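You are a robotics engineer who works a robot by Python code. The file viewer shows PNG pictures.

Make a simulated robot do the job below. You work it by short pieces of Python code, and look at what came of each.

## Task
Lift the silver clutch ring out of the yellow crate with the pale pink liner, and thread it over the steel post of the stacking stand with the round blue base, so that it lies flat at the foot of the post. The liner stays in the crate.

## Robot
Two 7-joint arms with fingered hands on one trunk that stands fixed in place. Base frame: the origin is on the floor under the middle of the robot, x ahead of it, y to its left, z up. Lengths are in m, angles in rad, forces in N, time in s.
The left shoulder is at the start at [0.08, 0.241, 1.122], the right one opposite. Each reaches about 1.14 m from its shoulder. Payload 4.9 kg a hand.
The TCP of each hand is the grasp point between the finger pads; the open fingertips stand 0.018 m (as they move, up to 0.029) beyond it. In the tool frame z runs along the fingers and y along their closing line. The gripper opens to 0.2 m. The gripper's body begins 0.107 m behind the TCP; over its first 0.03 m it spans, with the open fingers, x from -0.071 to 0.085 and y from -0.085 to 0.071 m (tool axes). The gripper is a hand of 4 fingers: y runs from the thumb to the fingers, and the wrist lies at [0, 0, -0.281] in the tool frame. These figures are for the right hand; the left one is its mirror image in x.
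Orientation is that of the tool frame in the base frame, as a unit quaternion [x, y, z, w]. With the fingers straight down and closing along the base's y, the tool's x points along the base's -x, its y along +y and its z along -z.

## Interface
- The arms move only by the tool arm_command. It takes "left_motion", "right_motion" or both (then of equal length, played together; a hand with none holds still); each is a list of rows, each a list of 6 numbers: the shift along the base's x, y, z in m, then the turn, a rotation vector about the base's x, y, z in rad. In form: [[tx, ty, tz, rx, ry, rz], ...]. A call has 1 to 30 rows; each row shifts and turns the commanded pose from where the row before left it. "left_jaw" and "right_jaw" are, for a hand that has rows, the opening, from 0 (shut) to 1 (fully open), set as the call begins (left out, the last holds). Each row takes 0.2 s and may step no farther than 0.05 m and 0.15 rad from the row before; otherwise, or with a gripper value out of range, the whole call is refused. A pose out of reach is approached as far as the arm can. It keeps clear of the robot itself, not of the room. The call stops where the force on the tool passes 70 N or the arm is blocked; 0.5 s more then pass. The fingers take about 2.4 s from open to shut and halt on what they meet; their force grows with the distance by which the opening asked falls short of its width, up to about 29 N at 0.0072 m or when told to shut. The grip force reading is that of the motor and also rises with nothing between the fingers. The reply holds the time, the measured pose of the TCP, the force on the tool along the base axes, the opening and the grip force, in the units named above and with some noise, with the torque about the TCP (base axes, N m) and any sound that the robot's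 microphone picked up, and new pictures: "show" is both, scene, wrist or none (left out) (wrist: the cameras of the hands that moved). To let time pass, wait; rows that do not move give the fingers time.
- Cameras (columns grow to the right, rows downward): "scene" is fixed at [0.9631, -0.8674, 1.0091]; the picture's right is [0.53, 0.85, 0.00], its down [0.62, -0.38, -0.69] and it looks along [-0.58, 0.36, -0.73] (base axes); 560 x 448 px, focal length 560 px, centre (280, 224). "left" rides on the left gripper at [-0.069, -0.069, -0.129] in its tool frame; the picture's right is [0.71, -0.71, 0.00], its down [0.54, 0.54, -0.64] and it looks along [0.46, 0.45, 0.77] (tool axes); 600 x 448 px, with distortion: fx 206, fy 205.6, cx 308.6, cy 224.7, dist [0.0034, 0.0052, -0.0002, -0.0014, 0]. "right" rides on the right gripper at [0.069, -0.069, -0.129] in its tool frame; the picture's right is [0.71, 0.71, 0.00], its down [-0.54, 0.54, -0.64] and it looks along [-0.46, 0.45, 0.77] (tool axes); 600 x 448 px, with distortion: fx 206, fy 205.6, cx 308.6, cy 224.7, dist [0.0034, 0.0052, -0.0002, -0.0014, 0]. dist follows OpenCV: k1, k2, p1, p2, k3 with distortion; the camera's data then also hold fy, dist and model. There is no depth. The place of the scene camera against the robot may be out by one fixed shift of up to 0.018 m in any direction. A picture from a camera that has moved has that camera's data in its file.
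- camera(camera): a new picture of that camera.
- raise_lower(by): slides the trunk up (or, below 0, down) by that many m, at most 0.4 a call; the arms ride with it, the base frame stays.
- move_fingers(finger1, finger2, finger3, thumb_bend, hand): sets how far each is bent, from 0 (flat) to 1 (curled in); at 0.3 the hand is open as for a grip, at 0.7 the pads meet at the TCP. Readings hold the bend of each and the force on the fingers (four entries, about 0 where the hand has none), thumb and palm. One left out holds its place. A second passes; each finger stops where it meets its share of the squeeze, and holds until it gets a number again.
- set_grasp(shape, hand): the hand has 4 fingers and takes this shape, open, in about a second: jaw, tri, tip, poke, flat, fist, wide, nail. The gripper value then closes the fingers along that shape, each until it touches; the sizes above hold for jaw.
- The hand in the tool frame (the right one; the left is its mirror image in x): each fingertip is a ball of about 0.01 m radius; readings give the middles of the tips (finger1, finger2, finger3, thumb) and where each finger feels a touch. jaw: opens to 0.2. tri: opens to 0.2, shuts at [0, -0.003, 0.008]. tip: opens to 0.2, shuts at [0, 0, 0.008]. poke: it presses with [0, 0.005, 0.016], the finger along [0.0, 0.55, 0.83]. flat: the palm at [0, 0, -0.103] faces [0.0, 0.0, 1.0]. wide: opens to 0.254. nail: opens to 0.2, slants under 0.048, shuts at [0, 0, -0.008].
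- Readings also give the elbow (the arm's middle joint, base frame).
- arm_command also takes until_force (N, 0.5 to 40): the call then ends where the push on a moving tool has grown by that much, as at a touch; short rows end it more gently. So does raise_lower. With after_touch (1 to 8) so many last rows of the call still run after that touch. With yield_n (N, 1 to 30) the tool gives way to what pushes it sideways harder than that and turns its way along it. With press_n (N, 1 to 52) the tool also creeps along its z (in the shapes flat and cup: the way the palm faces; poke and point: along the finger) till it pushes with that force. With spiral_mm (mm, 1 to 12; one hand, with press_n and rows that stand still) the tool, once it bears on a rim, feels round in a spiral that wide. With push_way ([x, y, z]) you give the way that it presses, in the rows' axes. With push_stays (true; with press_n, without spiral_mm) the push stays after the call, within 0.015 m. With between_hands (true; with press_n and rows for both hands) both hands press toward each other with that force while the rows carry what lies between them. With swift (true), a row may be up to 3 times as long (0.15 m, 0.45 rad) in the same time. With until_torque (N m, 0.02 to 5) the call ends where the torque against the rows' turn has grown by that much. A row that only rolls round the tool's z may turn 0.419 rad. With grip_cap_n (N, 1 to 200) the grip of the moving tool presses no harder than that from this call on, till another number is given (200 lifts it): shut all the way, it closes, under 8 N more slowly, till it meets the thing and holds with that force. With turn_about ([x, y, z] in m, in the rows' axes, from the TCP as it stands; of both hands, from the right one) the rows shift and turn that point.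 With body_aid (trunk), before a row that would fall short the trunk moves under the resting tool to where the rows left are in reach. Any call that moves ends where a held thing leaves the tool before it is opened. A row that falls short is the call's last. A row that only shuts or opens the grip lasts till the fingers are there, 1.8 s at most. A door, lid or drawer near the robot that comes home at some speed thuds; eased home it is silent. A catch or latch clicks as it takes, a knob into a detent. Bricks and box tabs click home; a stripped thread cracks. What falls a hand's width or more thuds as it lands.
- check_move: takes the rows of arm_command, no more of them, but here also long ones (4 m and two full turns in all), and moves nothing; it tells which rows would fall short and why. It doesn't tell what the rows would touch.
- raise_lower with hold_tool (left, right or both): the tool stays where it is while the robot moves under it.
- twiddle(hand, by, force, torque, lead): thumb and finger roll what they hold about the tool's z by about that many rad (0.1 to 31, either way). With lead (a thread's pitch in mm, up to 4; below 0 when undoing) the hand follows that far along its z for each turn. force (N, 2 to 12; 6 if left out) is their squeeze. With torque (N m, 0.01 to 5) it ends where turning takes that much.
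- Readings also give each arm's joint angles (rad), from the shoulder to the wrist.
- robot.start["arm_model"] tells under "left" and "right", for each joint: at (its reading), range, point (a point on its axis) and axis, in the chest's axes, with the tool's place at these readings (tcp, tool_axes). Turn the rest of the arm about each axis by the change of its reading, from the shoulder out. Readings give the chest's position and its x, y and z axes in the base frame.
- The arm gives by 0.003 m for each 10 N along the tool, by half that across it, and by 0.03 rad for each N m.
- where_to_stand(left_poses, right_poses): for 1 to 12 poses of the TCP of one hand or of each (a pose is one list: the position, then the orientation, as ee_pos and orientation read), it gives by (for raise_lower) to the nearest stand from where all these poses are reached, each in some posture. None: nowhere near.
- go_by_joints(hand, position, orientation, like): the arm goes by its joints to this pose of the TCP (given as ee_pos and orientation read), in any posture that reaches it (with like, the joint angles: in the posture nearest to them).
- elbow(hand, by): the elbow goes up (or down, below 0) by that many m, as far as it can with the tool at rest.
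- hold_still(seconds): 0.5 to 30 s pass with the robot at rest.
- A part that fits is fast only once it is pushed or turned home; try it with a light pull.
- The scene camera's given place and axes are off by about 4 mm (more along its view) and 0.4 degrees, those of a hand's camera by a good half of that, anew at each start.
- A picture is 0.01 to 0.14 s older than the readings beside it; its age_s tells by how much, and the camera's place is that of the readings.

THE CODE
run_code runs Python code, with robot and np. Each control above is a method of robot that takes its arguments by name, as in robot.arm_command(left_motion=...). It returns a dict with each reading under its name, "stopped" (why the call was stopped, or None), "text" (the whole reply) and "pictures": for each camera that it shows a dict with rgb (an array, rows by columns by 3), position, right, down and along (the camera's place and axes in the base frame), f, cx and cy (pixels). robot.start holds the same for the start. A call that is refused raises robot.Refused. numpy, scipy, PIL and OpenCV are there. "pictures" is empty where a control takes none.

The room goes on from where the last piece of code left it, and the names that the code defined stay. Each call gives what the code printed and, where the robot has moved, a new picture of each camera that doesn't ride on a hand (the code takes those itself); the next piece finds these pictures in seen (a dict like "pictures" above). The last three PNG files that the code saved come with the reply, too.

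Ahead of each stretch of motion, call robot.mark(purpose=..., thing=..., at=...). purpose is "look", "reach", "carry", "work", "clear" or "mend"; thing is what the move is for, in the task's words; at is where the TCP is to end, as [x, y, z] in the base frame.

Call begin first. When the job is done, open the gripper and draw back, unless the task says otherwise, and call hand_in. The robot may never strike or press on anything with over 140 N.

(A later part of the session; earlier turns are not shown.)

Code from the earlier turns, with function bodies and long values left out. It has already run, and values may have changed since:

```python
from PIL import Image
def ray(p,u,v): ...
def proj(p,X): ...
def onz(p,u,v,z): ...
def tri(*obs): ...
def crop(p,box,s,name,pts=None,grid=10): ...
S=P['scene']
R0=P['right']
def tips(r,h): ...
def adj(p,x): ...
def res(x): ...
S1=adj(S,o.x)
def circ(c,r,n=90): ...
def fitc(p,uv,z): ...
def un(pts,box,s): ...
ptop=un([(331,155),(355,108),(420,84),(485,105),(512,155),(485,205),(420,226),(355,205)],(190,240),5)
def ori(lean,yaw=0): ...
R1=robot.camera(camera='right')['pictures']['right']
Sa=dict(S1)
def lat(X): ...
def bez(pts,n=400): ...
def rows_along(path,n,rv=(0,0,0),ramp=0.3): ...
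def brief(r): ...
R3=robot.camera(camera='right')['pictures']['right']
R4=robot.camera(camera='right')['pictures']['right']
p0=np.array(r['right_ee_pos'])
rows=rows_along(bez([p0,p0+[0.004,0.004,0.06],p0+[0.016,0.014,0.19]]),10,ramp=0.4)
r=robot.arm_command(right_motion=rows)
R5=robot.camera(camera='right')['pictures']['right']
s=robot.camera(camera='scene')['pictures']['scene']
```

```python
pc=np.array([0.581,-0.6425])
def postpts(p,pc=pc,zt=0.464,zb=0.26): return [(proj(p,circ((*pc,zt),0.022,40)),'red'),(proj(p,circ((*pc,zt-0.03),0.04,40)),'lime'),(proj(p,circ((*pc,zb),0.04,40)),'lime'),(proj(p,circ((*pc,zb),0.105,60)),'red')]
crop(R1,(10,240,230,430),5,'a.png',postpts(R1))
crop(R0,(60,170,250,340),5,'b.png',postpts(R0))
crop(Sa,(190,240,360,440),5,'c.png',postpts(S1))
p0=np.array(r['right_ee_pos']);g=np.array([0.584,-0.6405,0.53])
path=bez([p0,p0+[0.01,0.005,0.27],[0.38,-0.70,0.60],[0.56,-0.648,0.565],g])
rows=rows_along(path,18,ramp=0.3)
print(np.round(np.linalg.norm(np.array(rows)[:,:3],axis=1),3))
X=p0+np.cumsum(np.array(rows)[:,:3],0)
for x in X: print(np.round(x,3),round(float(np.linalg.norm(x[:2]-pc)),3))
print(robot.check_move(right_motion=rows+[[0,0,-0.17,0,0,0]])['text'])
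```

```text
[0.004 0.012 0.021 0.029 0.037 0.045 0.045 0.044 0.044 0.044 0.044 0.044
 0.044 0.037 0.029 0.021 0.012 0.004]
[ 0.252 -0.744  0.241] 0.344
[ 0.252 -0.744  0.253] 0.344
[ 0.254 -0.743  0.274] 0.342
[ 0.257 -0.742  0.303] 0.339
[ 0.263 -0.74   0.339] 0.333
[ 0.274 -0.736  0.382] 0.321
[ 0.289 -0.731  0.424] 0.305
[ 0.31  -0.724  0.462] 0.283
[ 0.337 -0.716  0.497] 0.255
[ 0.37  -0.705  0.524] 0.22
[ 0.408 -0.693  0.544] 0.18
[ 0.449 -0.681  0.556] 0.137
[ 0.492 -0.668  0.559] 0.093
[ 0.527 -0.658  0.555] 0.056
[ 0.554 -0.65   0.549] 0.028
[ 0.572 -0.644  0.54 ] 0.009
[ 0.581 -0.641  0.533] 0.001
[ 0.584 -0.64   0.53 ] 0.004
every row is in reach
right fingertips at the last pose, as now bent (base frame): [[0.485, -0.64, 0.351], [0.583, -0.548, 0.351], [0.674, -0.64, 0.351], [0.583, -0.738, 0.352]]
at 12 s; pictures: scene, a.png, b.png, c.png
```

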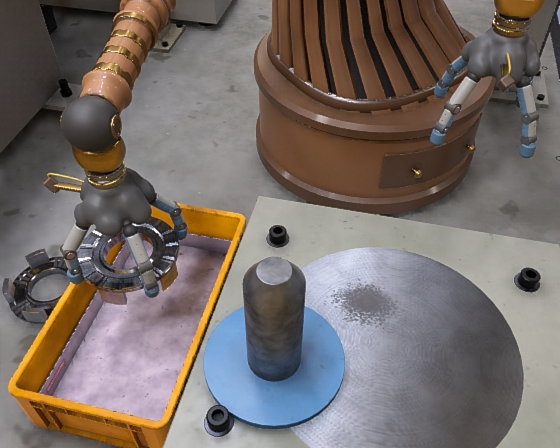

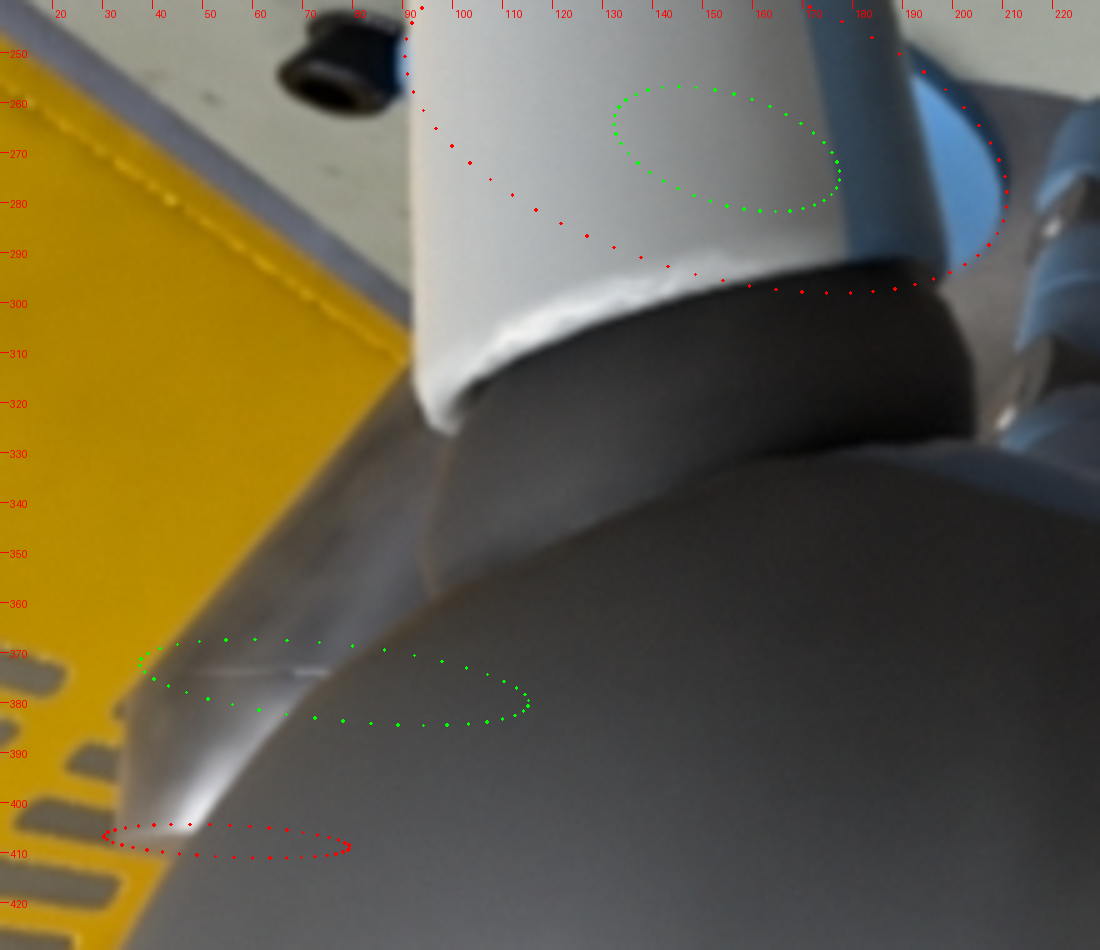

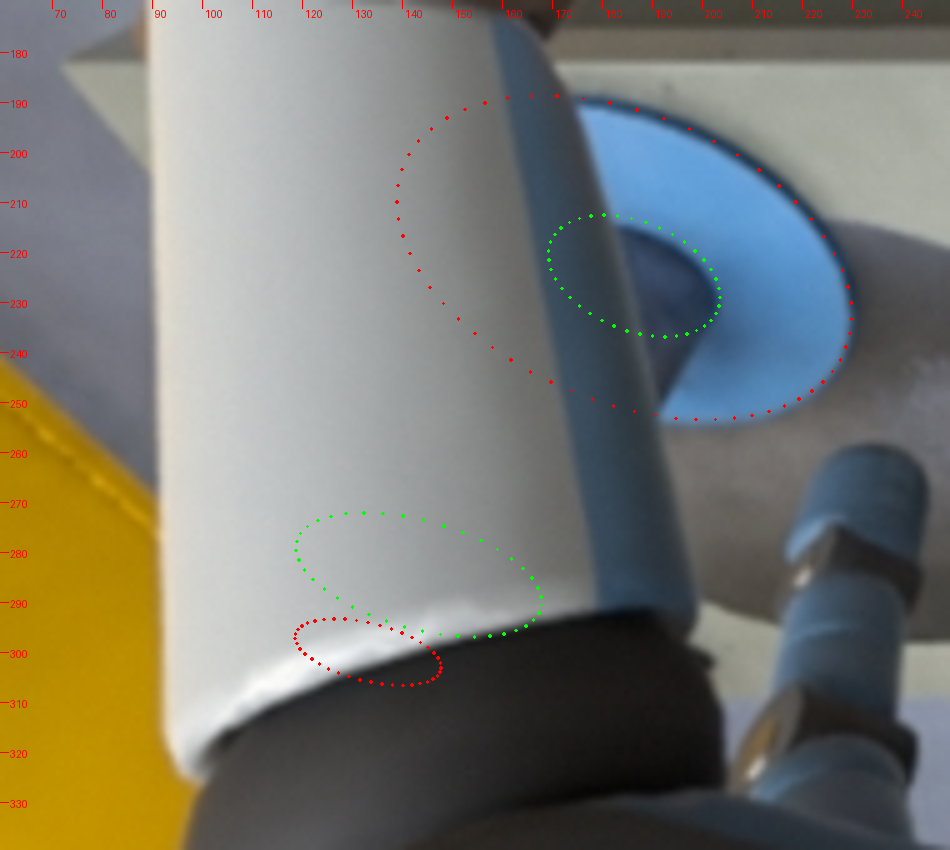

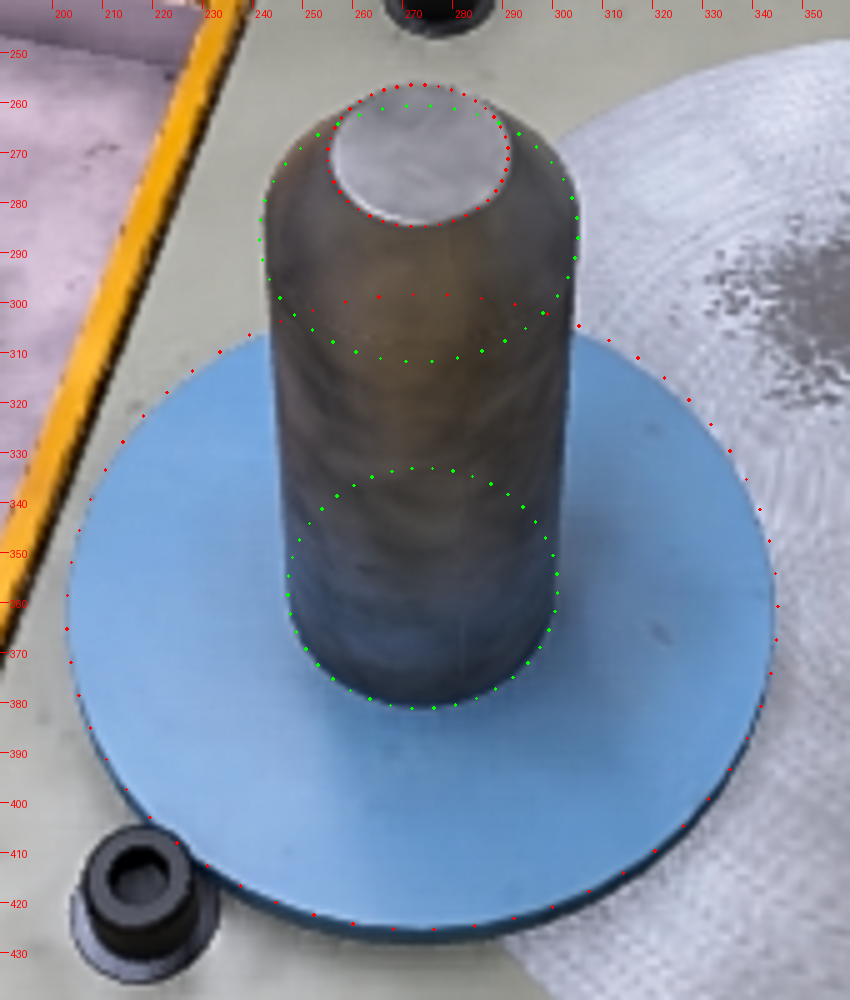

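```python
r=robot.arm_command(right_motion=rows);brief(r);print(r.get('right_touch'))
R6=robot.camera(camera='right')['pictures']['right']
tcp=np.array(r['right_ee_pos'])
rc=tcp+[-0.003,-0.002,0.003]
crop(R6,(170,50,450,300),4,'a.png',postpts(R6)+[(proj(R6,circ(rc,0.045)),'cyan')],grid=20)
s=robot.camera(camera='scene')['pictures']['scene'];S6=dict(S1);S6['rgb']=s['rgb']
crop(S6,(170,100,380,340),4,'b.png',[(proj(S6,circ(rc,0.045)),'cyan'),(proj(S6,circ(rc,0.09)),'cyan'),(proj(S6,tips(r,'right')),'red')],grid=20)
crop(R6,(170,50,450,300),4,'c.png',grid=20)
```

```text
stopped None
t 16.3
right_ee_pos [0.5841, -0.641, 0.5303]
right_orientation [0.0, 1.0, 0.001, -0.001]
right_ft_force [0.0, -0.1, -20.0]
right_moment [0.05, -0.05, 0.01]
right_grip_width 0.1717
right_grasp_force 29.5
right_bend [0.35, 0.37, 0.37, 0.36]
right_finger forces [28.1, 27.9, 28.6, 0.0, 28.9, 0.1]
right_fingertips [[0.0979, 0.0014, 0.0086], [0.0001, 0.093, 0.009], [-0.091, 0.0012, 0.0088], [0.0, -0.0969, 0.0073]]
right_joint angles [-1.717, -0.967, 1.857, 1.593, 0.951, -1.815, -1.571]
chest position [0.0044, -0.0034, 0.9829]
>> right joints allow a turn about the tool's z of: [4.712, -1.396]
[[0.0919, 0.0016, 0.0088], [-0.0006, 0.0873, 0.0079], [-0.0859, -0.0004, 0.0047], [-0.0003, -0.0909, 0.0019]]
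at 16 s; pictures: scene, a.png, b.png, c.png
```

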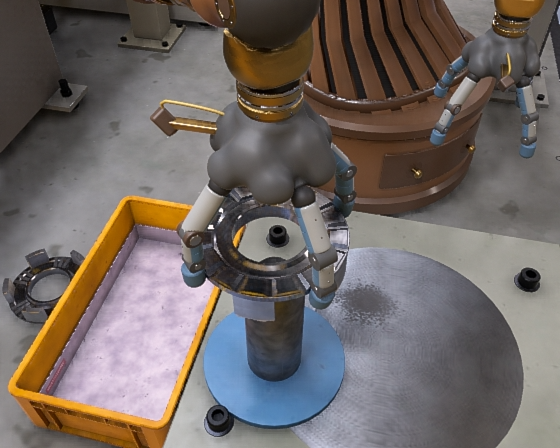

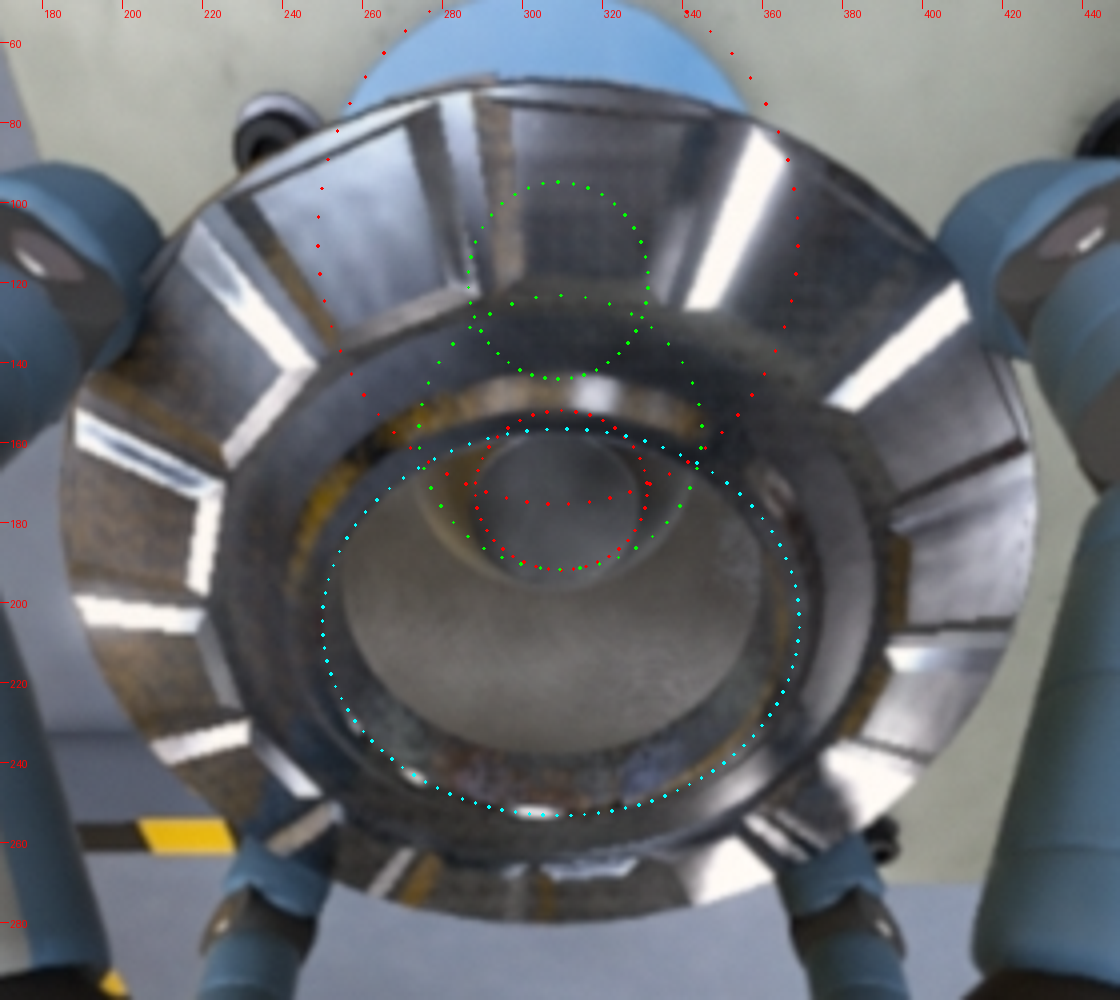

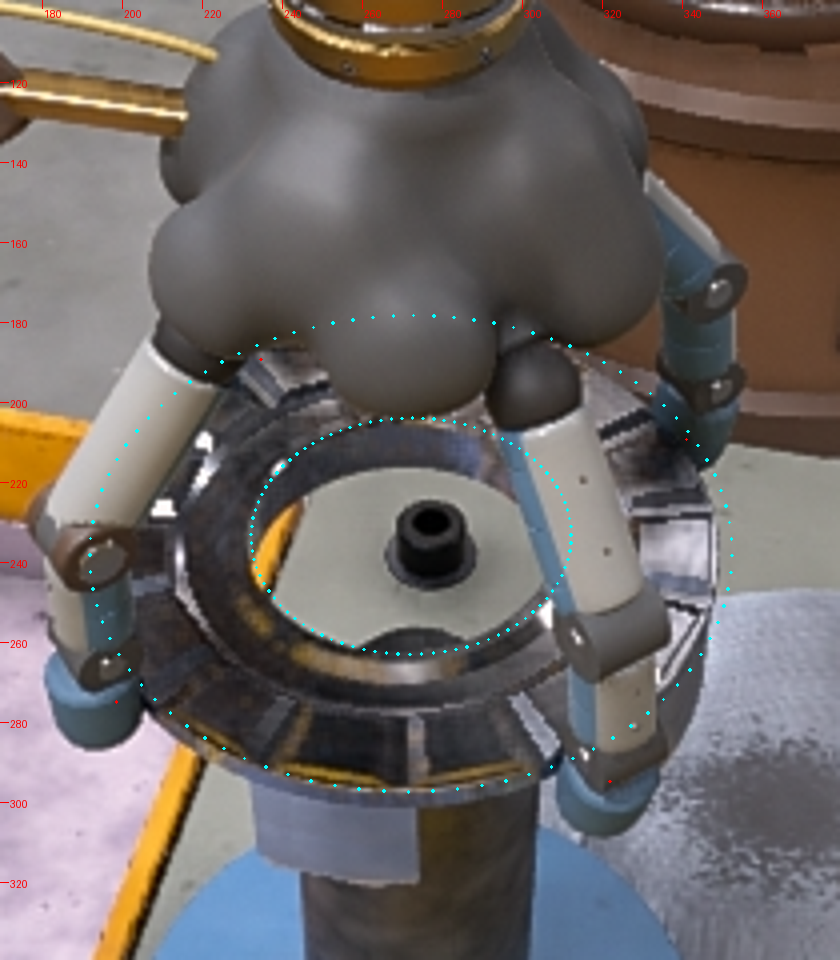

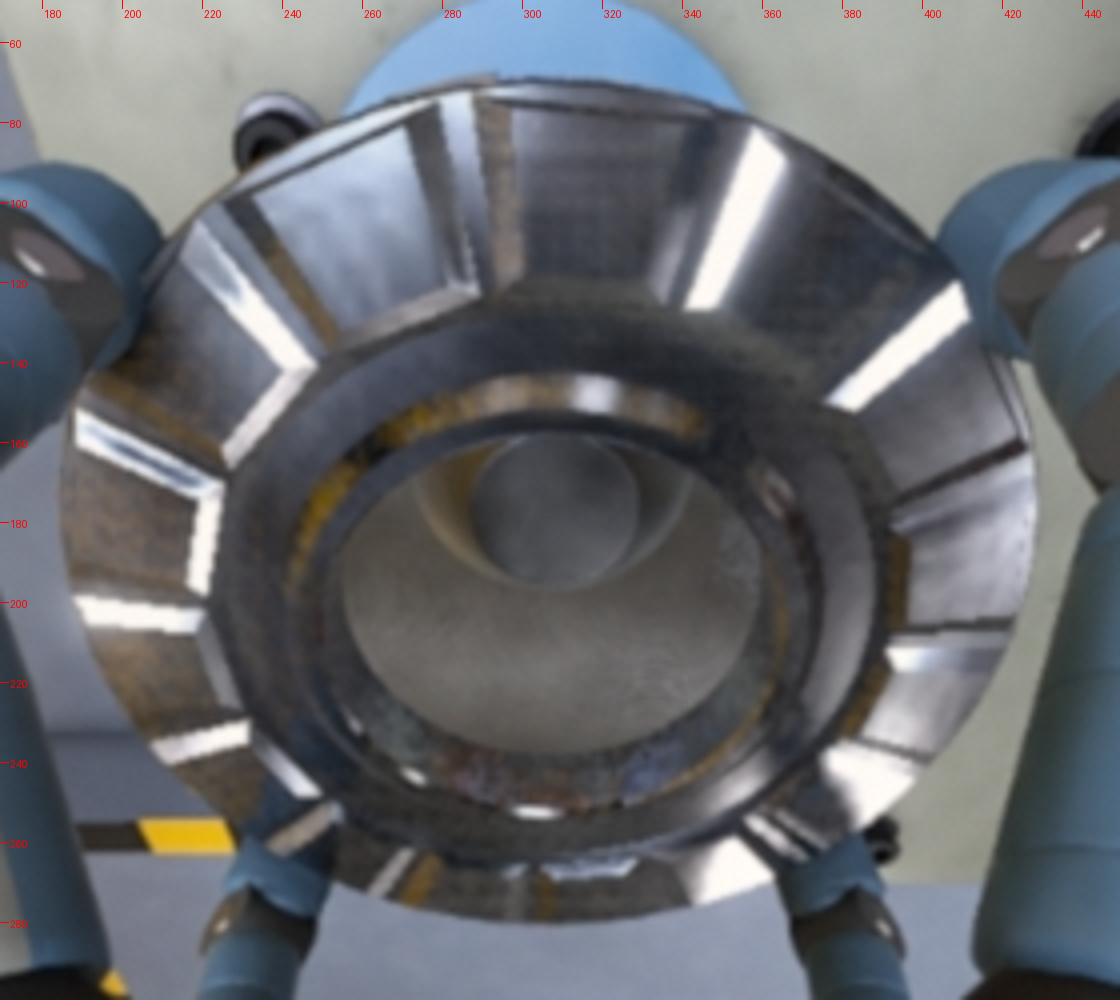

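```python
E=(170,50)
pt6=un([(471,510),(490,458),(555,431),(615,456),(639,510),(615,565),(555,589),(495,566)],E,4)
ro6=un([(60,510),(80,385),(235,185),(380,105),(560,78),(750,115),(900,210),(1015,370),(1036,500),(1005,660),(920,775),(760,885),(560,924),(370,895),(170,765),(85,635)],E,4)
ri6=un([(420,470),(480,443),(555,431),(630,440),(690,468),(785,610),(770,690),(700,770),(620,806),(535,812),(420,775),(350,712),(322,620)],E,4)
print('ring outer',fitc(R6,ro6,tcp[2]+0.002),'inner',fitc(R6,ri6,tcp[2]+0.003))
for z in(0.46,0.464,0.468):print(z,fitc(R6,pt6,z),fitc(S1,ptop,z))
F=(170,100)
riS=un([(246,535),(270,470),(330,432),(400,418),(470,430),(520,620),(460,648),(400,656),(320,640),(265,590)],F,4)
roS=un([(150,700),(230,765),(330,790),(420,793),(540,765),(700,620),(716,550),(705,480),(640,390)],F,4)
print('scene ring',fitc(S1,riS,tcp[2]+0.003),fitc(S1,roS,tcp[2]+0.002))
print(tri((S1,*un([(421,155)],(190,240),5)[0]),(R6,*un([(555,512)],E,4)[0])))
```

```text
ring outer (array([ 0.5823, -0.6444,  0.0881]), 0.0005) inner (array([ 0.5817, -0.6441,  0.044 ]), 0.0004)
0.46 (array([ 0.5876, -0.6383,  0.0227]), 0.0003) (array([ 0.5785, -0.6401,  0.0222]), 0.0001)
0.464 (array([ 0.5861, -0.6398,  0.0222]), 0.0003) (array([ 0.5813, -0.6417,  0.022 ]), 0.0001)
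0.468 (array([ 0.5847, -0.6412,  0.0218]), 0.0003) (array([ 0.584 , -0.6434,  0.0218]), 0.0001)
scene ring (array([ 0.5804, -0.6446,  0.0451]), 0.0005) (array([ 0.5775, -0.6458,  0.0908]), 0.0011)
(array([ 0.58389183, -0.64257977,  0.46767371]), [0.0008, 0.0008])
at 16 s; pictures: none, as the robot has not moved
```

```python
robot.mark(purpose='carry',thing='silver clutch ring',at=[0.587,-0.638,0.365])
rows=[[0.0015,0.0015,-0.01,0,0,0],[0.0015,0.0013,-0.015,0,0,0]]+[[0,0,-0.02,0,0,0]]*6+[[0,0,-0.01,0,0,0],[0,0,-0.005,0,0,0],[0,0,-0.003,0,0,0],[0,0,-0.002,0,0,0]]
print(np.sum(rows,0))
r=robot.arm_command(right_motion=rows,until_force=5);brief(r);print(r.get('right_touch'))
R7=robot.camera(camera='right')['pictures']['right']
crop(R7,(130,40,490,400),3,'a.png',grid=20)
s=robot.camera(camera='scene')['pictures']['scene']
crop(s,(170,190,380,440),4,'b.png',grid=20)
```

```text
[ 0.003   0.0028 -0.165   0.      0.      0.    ]
stopped None
t 23.4
right_ee_pos [0.5861, -0.639, 0.3649]
right_orientation [0.0, 1.0, 0.001, -0.002]
right_ft_force [0.7, -0.8, -19.3]
right_moment [0.04, -0.06, -0.01]
right_grip_width 0.1717
right_grasp_force 29.3
right_bend [0.35, 0.37, 0.37, 0.36]
right_finger forces [28.1, 27.8, 28.5, 0.1, 29.0, 0.0]
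right_fingertips [[0.0979, 0.0014, 0.0086], [0.0001, 0.093, 0.009], [-0.091, 0.0012, 0.0088], [0.0, -0.0969, 0.0073]]
right_joint angles [-1.742, -0.827, 1.751, 1.358, 0.812, -1.553, -1.677]
chest position [0.0045, -0.0033, 0.9827]
>> right joints allow a turn about the tool's z of: [4.712, -1.396]
[[0.0919, 0.0013, 0.0084], [0.0005, 0.0873, 0.0082], [-0.0869, 0.0004, 0.0049], [0.0011, -0.0906, 0.0024]]
at 23 s; pictures: scene, a.png, b.png
```

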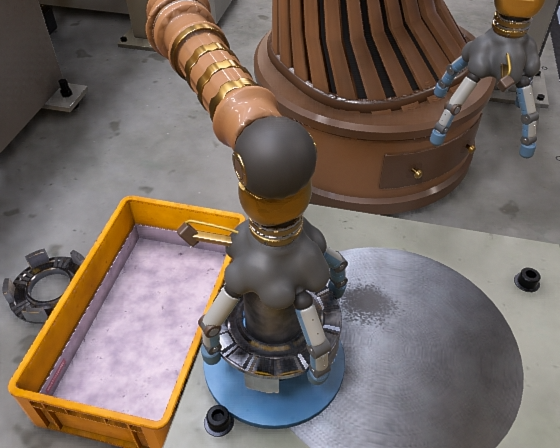

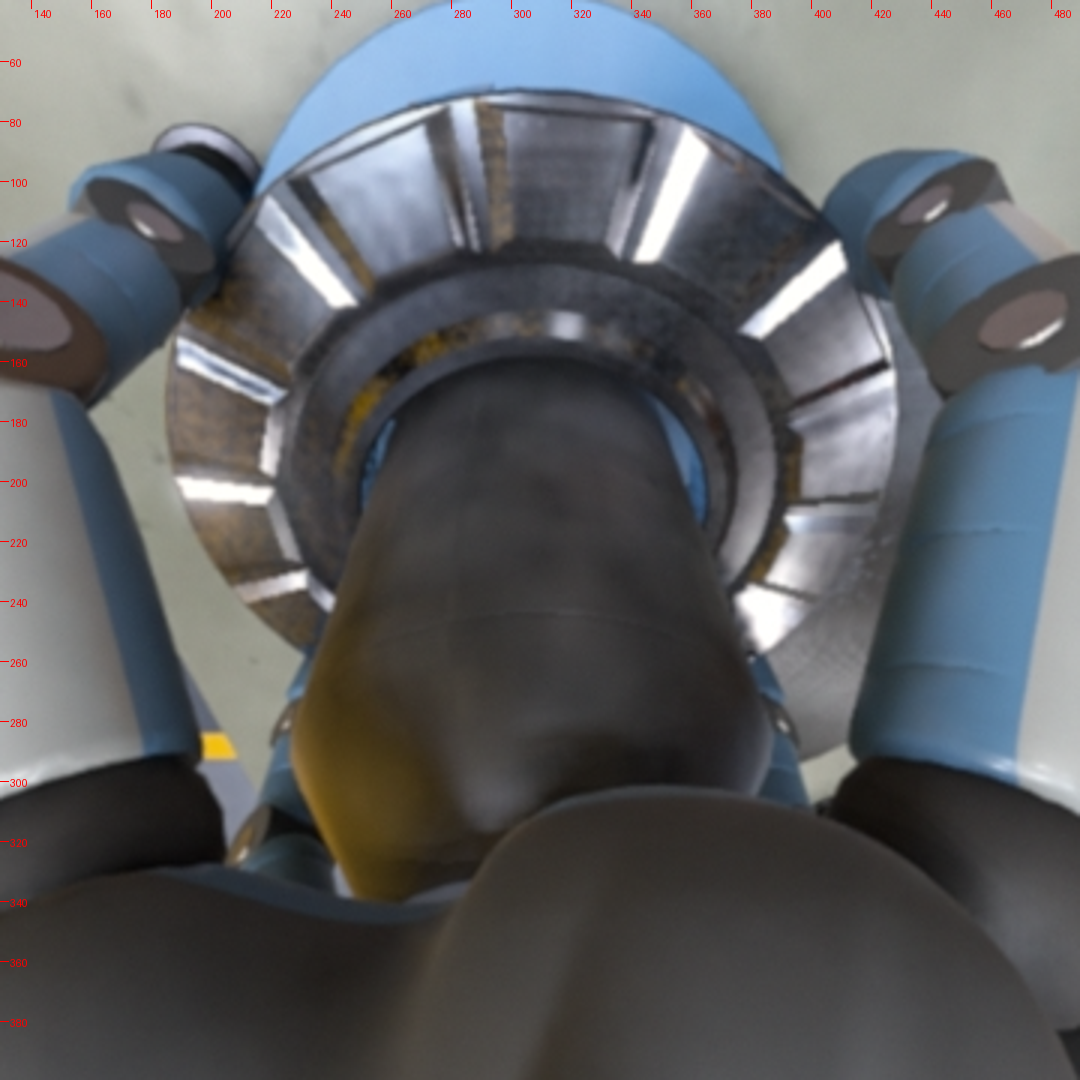

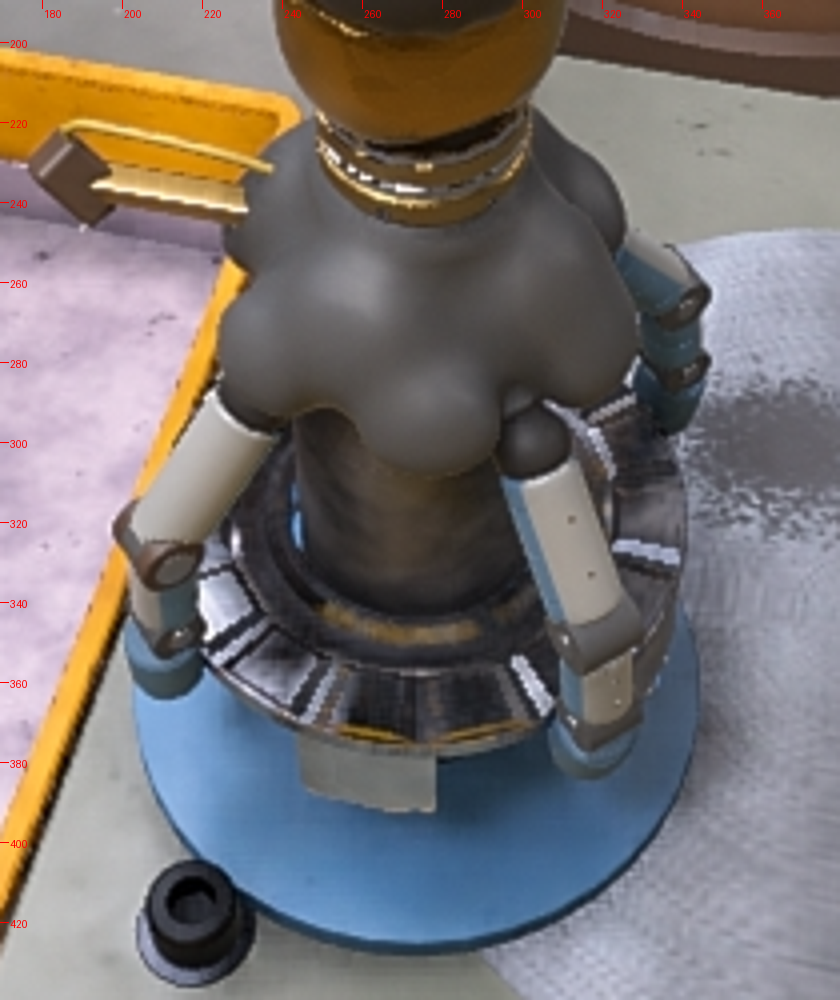

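```python
r=robot.arm_command(right_motion=[[0,0,-0.0015,0,0,0]]*20,until_force=3);brief(r);print(r.get('right_touch'))
R8=robot.camera(camera='right')['pictures']['right']
crop(R8,(130,40,490,400),3,'a.png',grid=20)
```

```text
stopped stopped in row 6 (right hand): the force on the tool changed by as much as was asked; the commanded pose now lies on the row's line, as far along as the tool got
t 25.2
right_ee_pos [0.5853, -0.638, 0.3597]
right_orientation [0.0, 1.0, 0.001, -0.002]
right_ft_force [0.6, 0.5, -18.3]
right_moment [-0.01, -0.05, -0.02]
right_grip_width 0.1717
right_grasp_force 29.1
right_bend [0.35, 0.37, 0.37, 0.36]
right_finger forces [28.1, 27.9, 28.5, 0.1, 28.9, 2.2]
right_fingertips [[0.0979, 0.0014, 0.0086], [0.0001, 0.093, 0.009], [-0.091, 0.0012, 0.0088], [0.0, -0.0969, 0.0073]]
right_joint angles [-1.742, -0.824, 1.742, 1.351, 0.808, -1.543, -1.677]
chest position [0.0043, -0.0031, 0.9826]
>> right joints allow a turn about the tool's z of: [4.712, -1.396]
>> stopped in row 6 (right hand): the force on the tool changed by as much as was asked; the commanded pose now lies on the row's line, as far along as the tool got
[[0.0918, 0.0011, 0.0081], [-0.0005, 0.0876, 0.0075], [-0.0862, 0.0002, 0.0048], [-0.0003, -0.091, 0.0023]]
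at 25 s; pictures: scene, a.png
```

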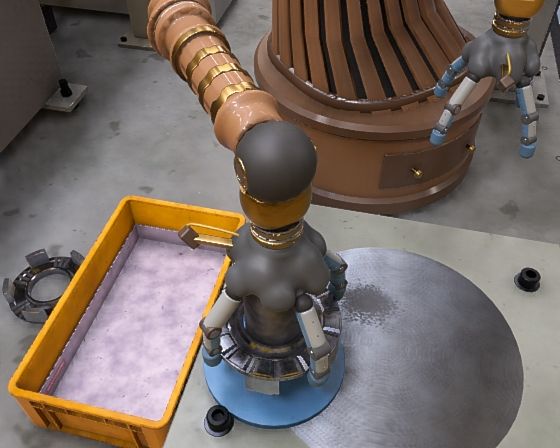

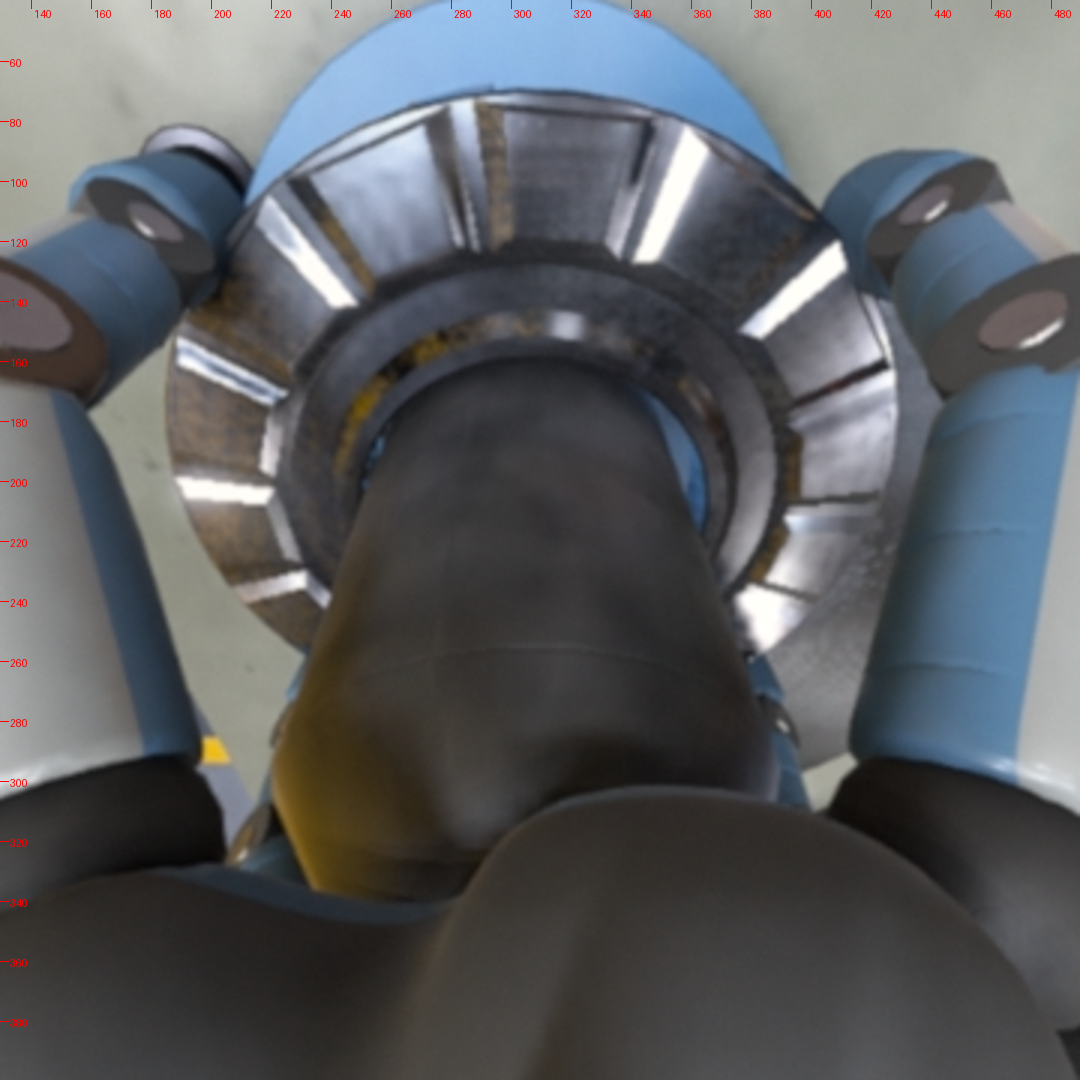

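```python
robot.mark(purpose='clear',thing='silver clutch ring',at=[0.585,-0.638,0.53])
r=robot.arm_command(right_motion=[[0]*6]*2,right_jaw=1.0);brief(r)
R9=robot.camera(camera='right')['pictures']['right']
crop(R9,(130,20,490,380),3,'a.png',grid=20)
s=robot.camera(camera='scene')['pictures']['scene']
crop(s,(170,190,380,440),4,'b.png',grid=20)
```

```text
stopped None
t 27.4
right_ee_pos [0.5854, -0.638, 0.3602]
right_orientation [0.0, 1.0, 0.0, -0.001]
right_ft_force [-0.7, 0.9, 1.1]
right_moment [-0.06, -0.01, -0.03]
right_grip_width 0.1991
right_grasp_force 0.1
right_bend [0.3, 0.3, 0.3, 0.3]
right_finger forces [0.0, 0.0, 0.1, 0.0, 0.1, 0.9]
right_fingertips [[0.1087, 0.0007, 0.0077], [-0.0001, 0.1099, 0.0078], [-0.1099, -0.0001, 0.0086], [0.0002, -0.1099, 0.0083]]
right_joint angles [-1.747, -0.827, 1.742, 1.34, 0.81, -1.538, -1.679]
chest position [0.0022, -0.0033, 0.9824]
>> right joints allow a turn about the tool's z of: [4.712, -1.396]
at 27 s; pictures: scene, a.png, b.png
```

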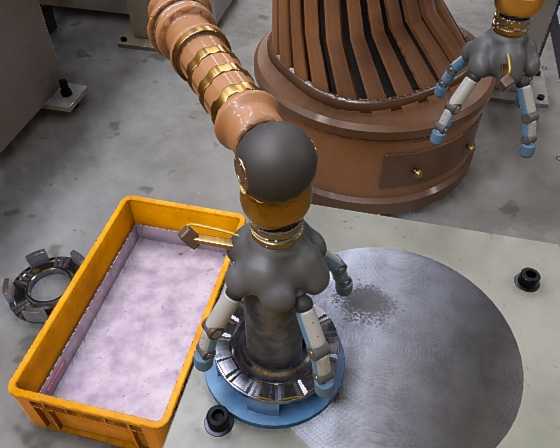

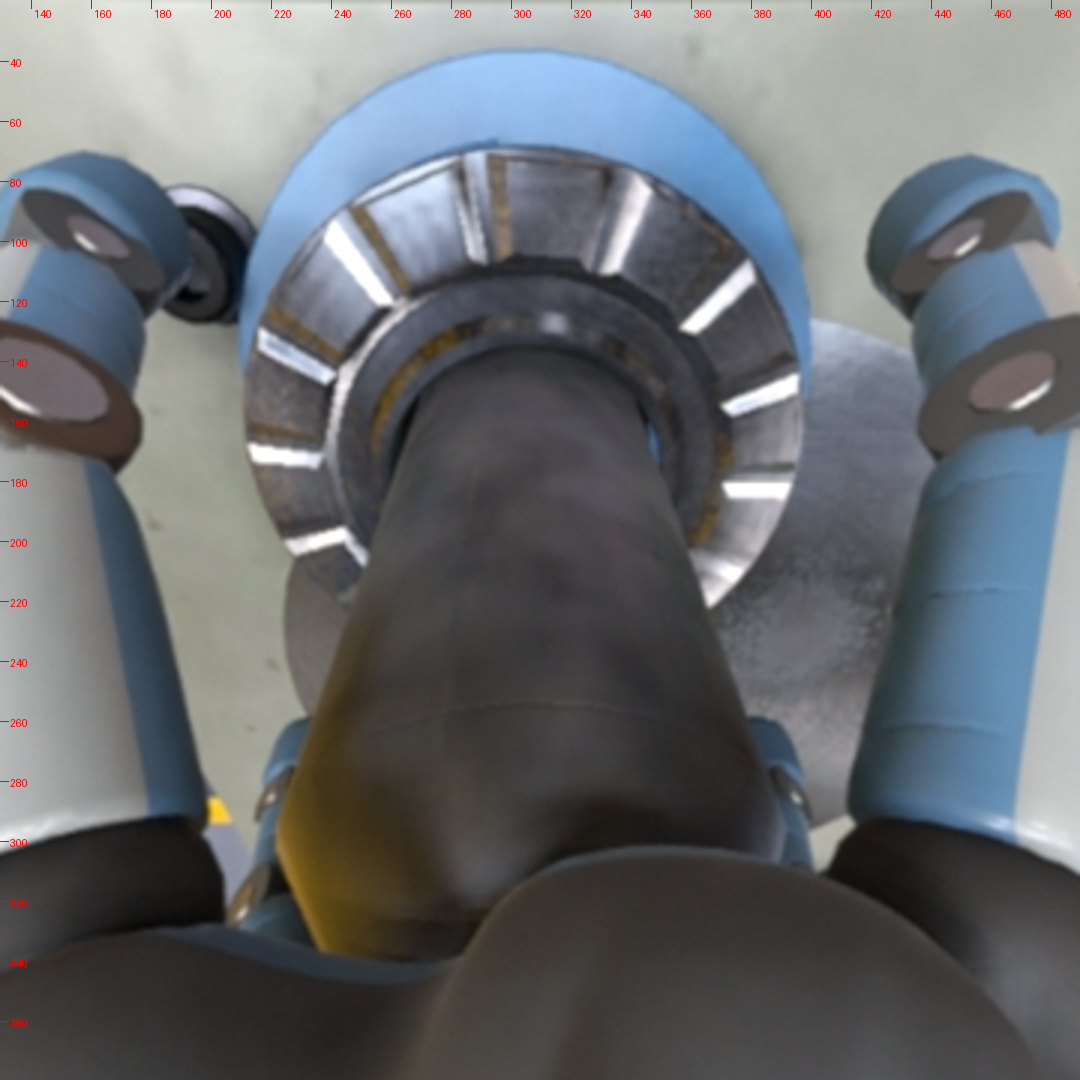

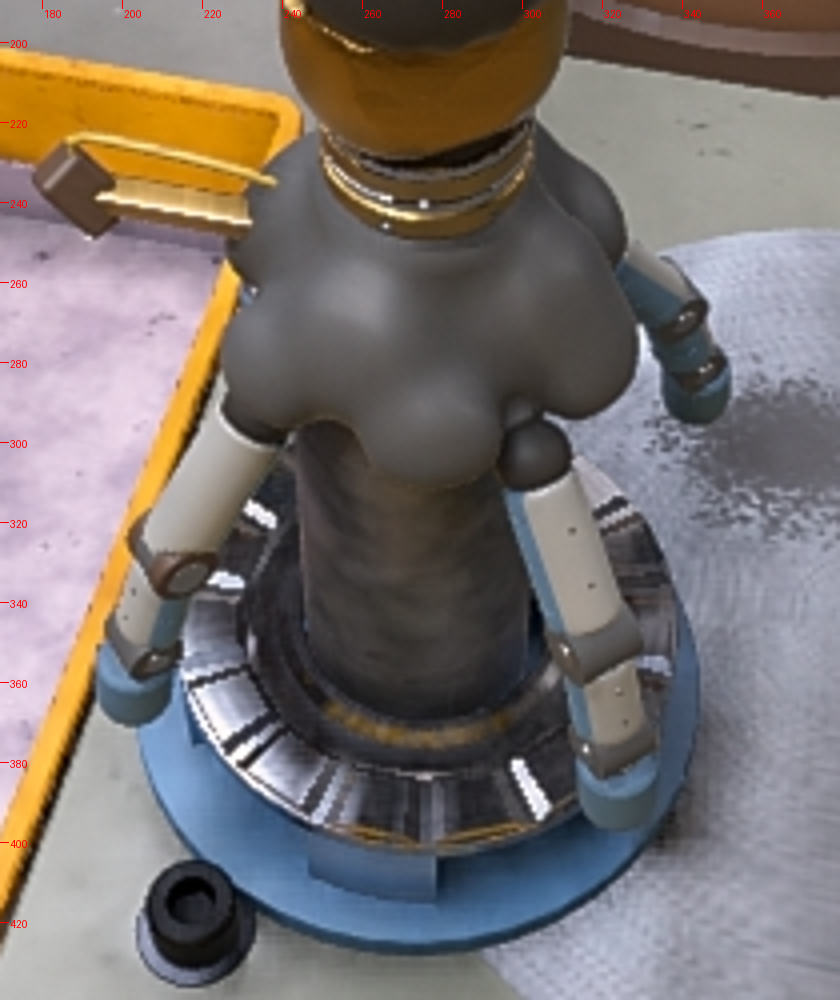

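```python
robot.mark(purpose='clear',thing='silver clutch ring',at=[0.56,-0.62,0.59])
p0=np.array(r['right_ee_pos'])
rows=rows_along(bez([p0,p0+[0,0,0.12],p0+[0,0,0.19],p0+[-0.025,0.018,0.23]]),9,ramp=0.35)
print(np.round(np.linalg.norm(np.array(rows)[:,:3],axis=1),3))
r=robot.arm_command(right_motion=rows);brief(r)
RA=robot.camera(camera='right')['pictures']['right']
s=robot.camera(camera='scene')['pictures']['scene'];SA=dict(S1);SA['rgb']=s['rgb']
c0=(0.5825,-0.6425)
crop(SA,(185,235,365,440),5,'b.png',[(proj(SA,circ((*c0,0.301),0.089)),'red'),(proj(S1,circ((0.581,-0.6425,0.26),0.105)),'lime')],grid=20)
crop(RA,(200,20,400,220),5,'a.png',grid=20)
d=np.abs(s['rgb'].astype(int)-S['rgb'].astype(int)).max(2)
Image.fromarray(np.clip(d*3,0,255).astype(np.uint8)).resize((1120,896)).save('c.png')
```

```text
[0.006 0.019 0.032 0.04  0.04  0.04  0.032 0.019 0.006]
stopped None
t 29.6
right_ee_pos [0.5615, -0.6208, 0.5895]
right_orientation [0.0, 1.0, 0.0, 0.0]
right_ft_force [0.0, -0.2, 0.6]
right_moment [-0.03, -0.01, 0.0]
right_grip_width 0.1991
right_grasp_force 0.0
right_bend [0.3, 0.3, 0.3, 0.3]
right_finger forces [0.1, 0.0, 0.0, 0.0, 0.1, 0.1]
right_fingertips [[0.1087, 0.0007, 0.0077], [-0.0001, 0.1099, 0.0078], [-0.1099, -0.0001, 0.0086], [0.0002, -0.1099, 0.0083]]
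right_joint angles [-1.688, -0.991, 1.892, 1.735, 1.009, -1.927, -1.491]
chest position [0.0021, -0.0035, 0.9823]
>> right joints allow a turn about the tool's z of: [4.538, -1.571]
at 30 s; pictures: scene, b.png, a.png, c.png
```

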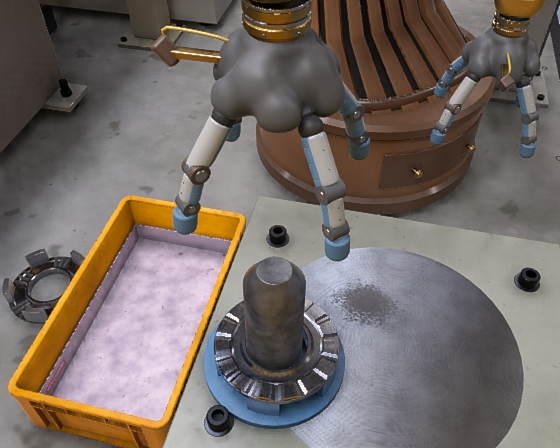

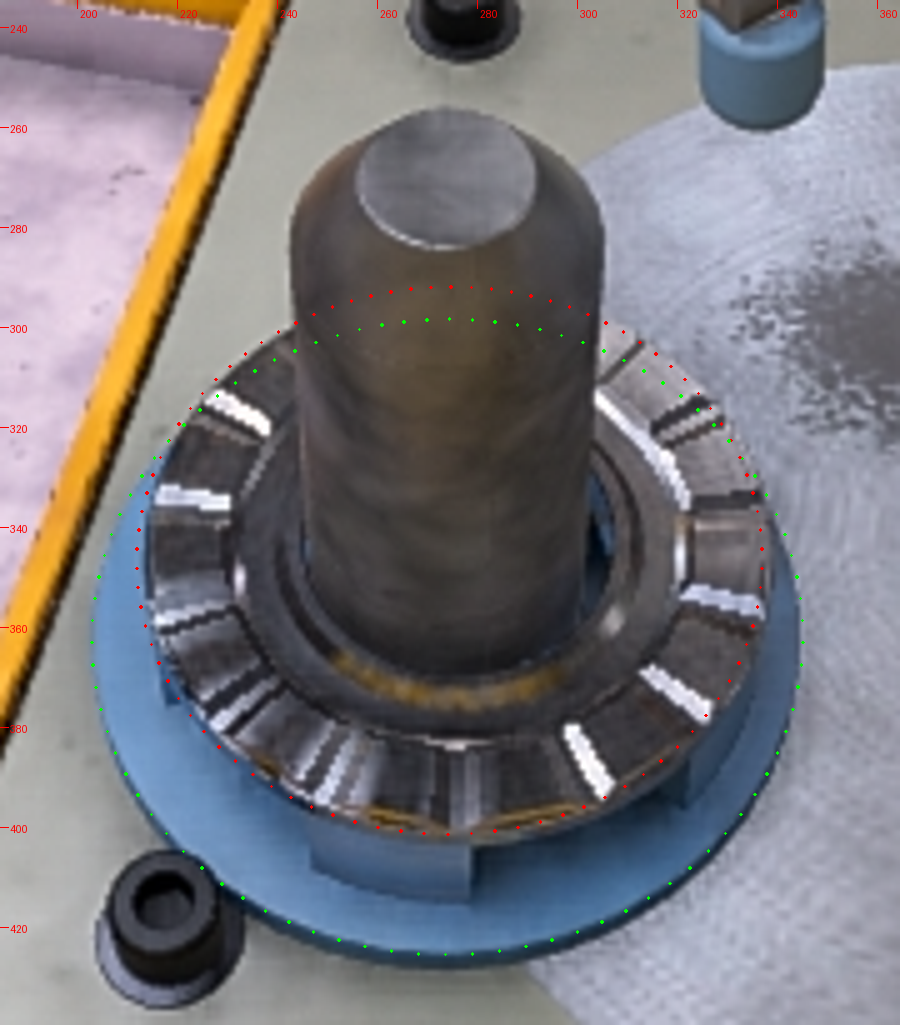

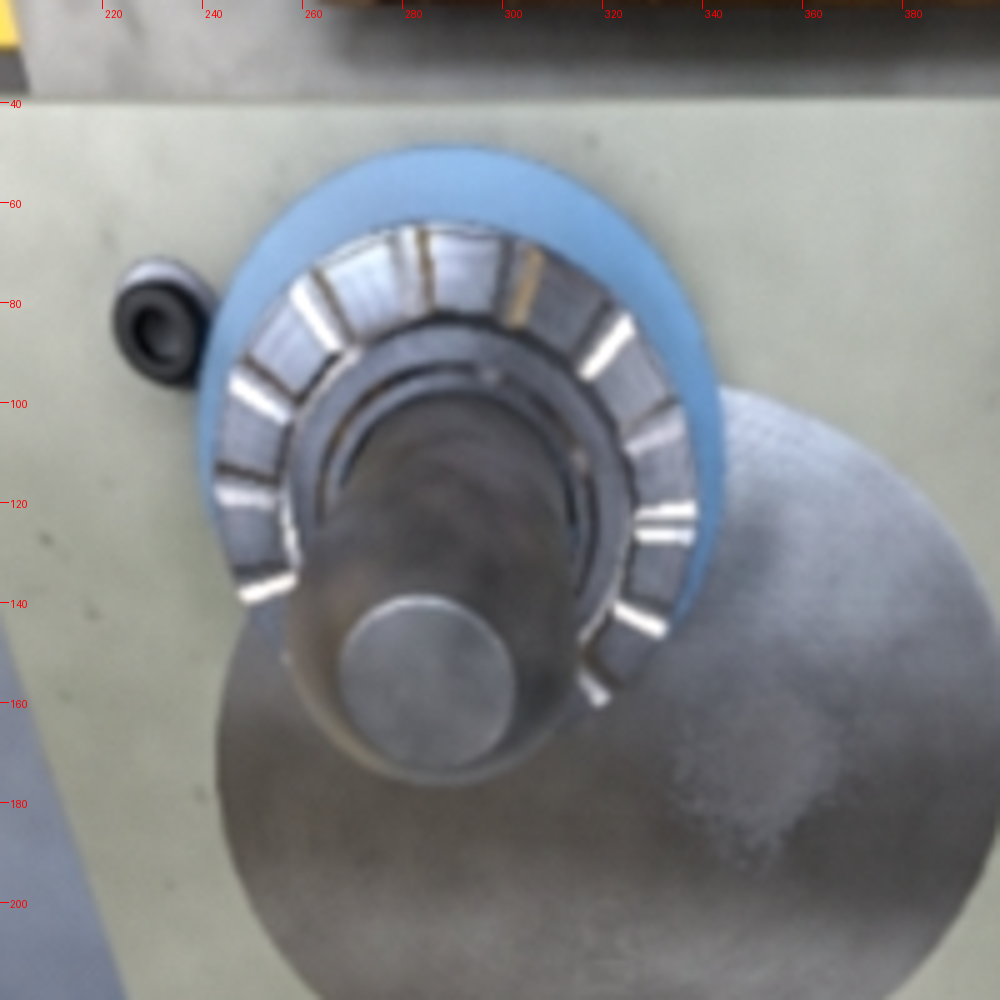

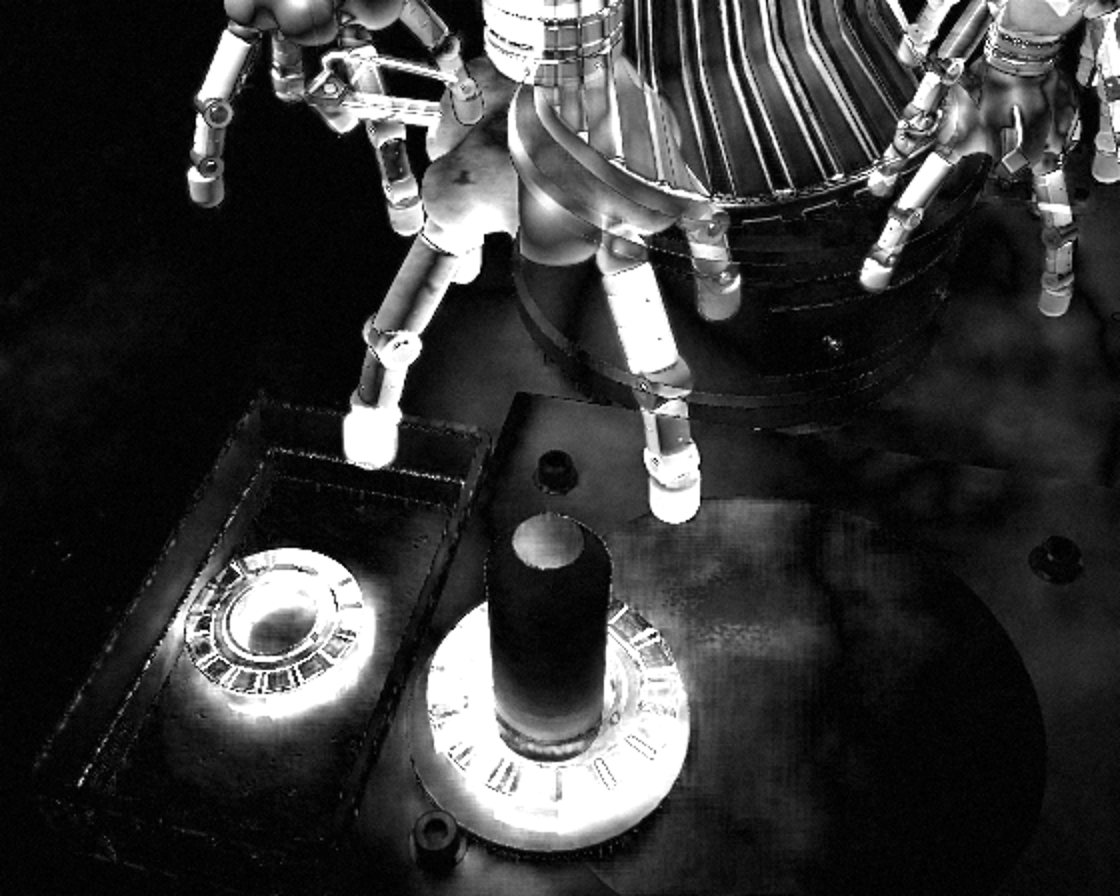

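Request:
hand_in()

```text
Handed in.
```

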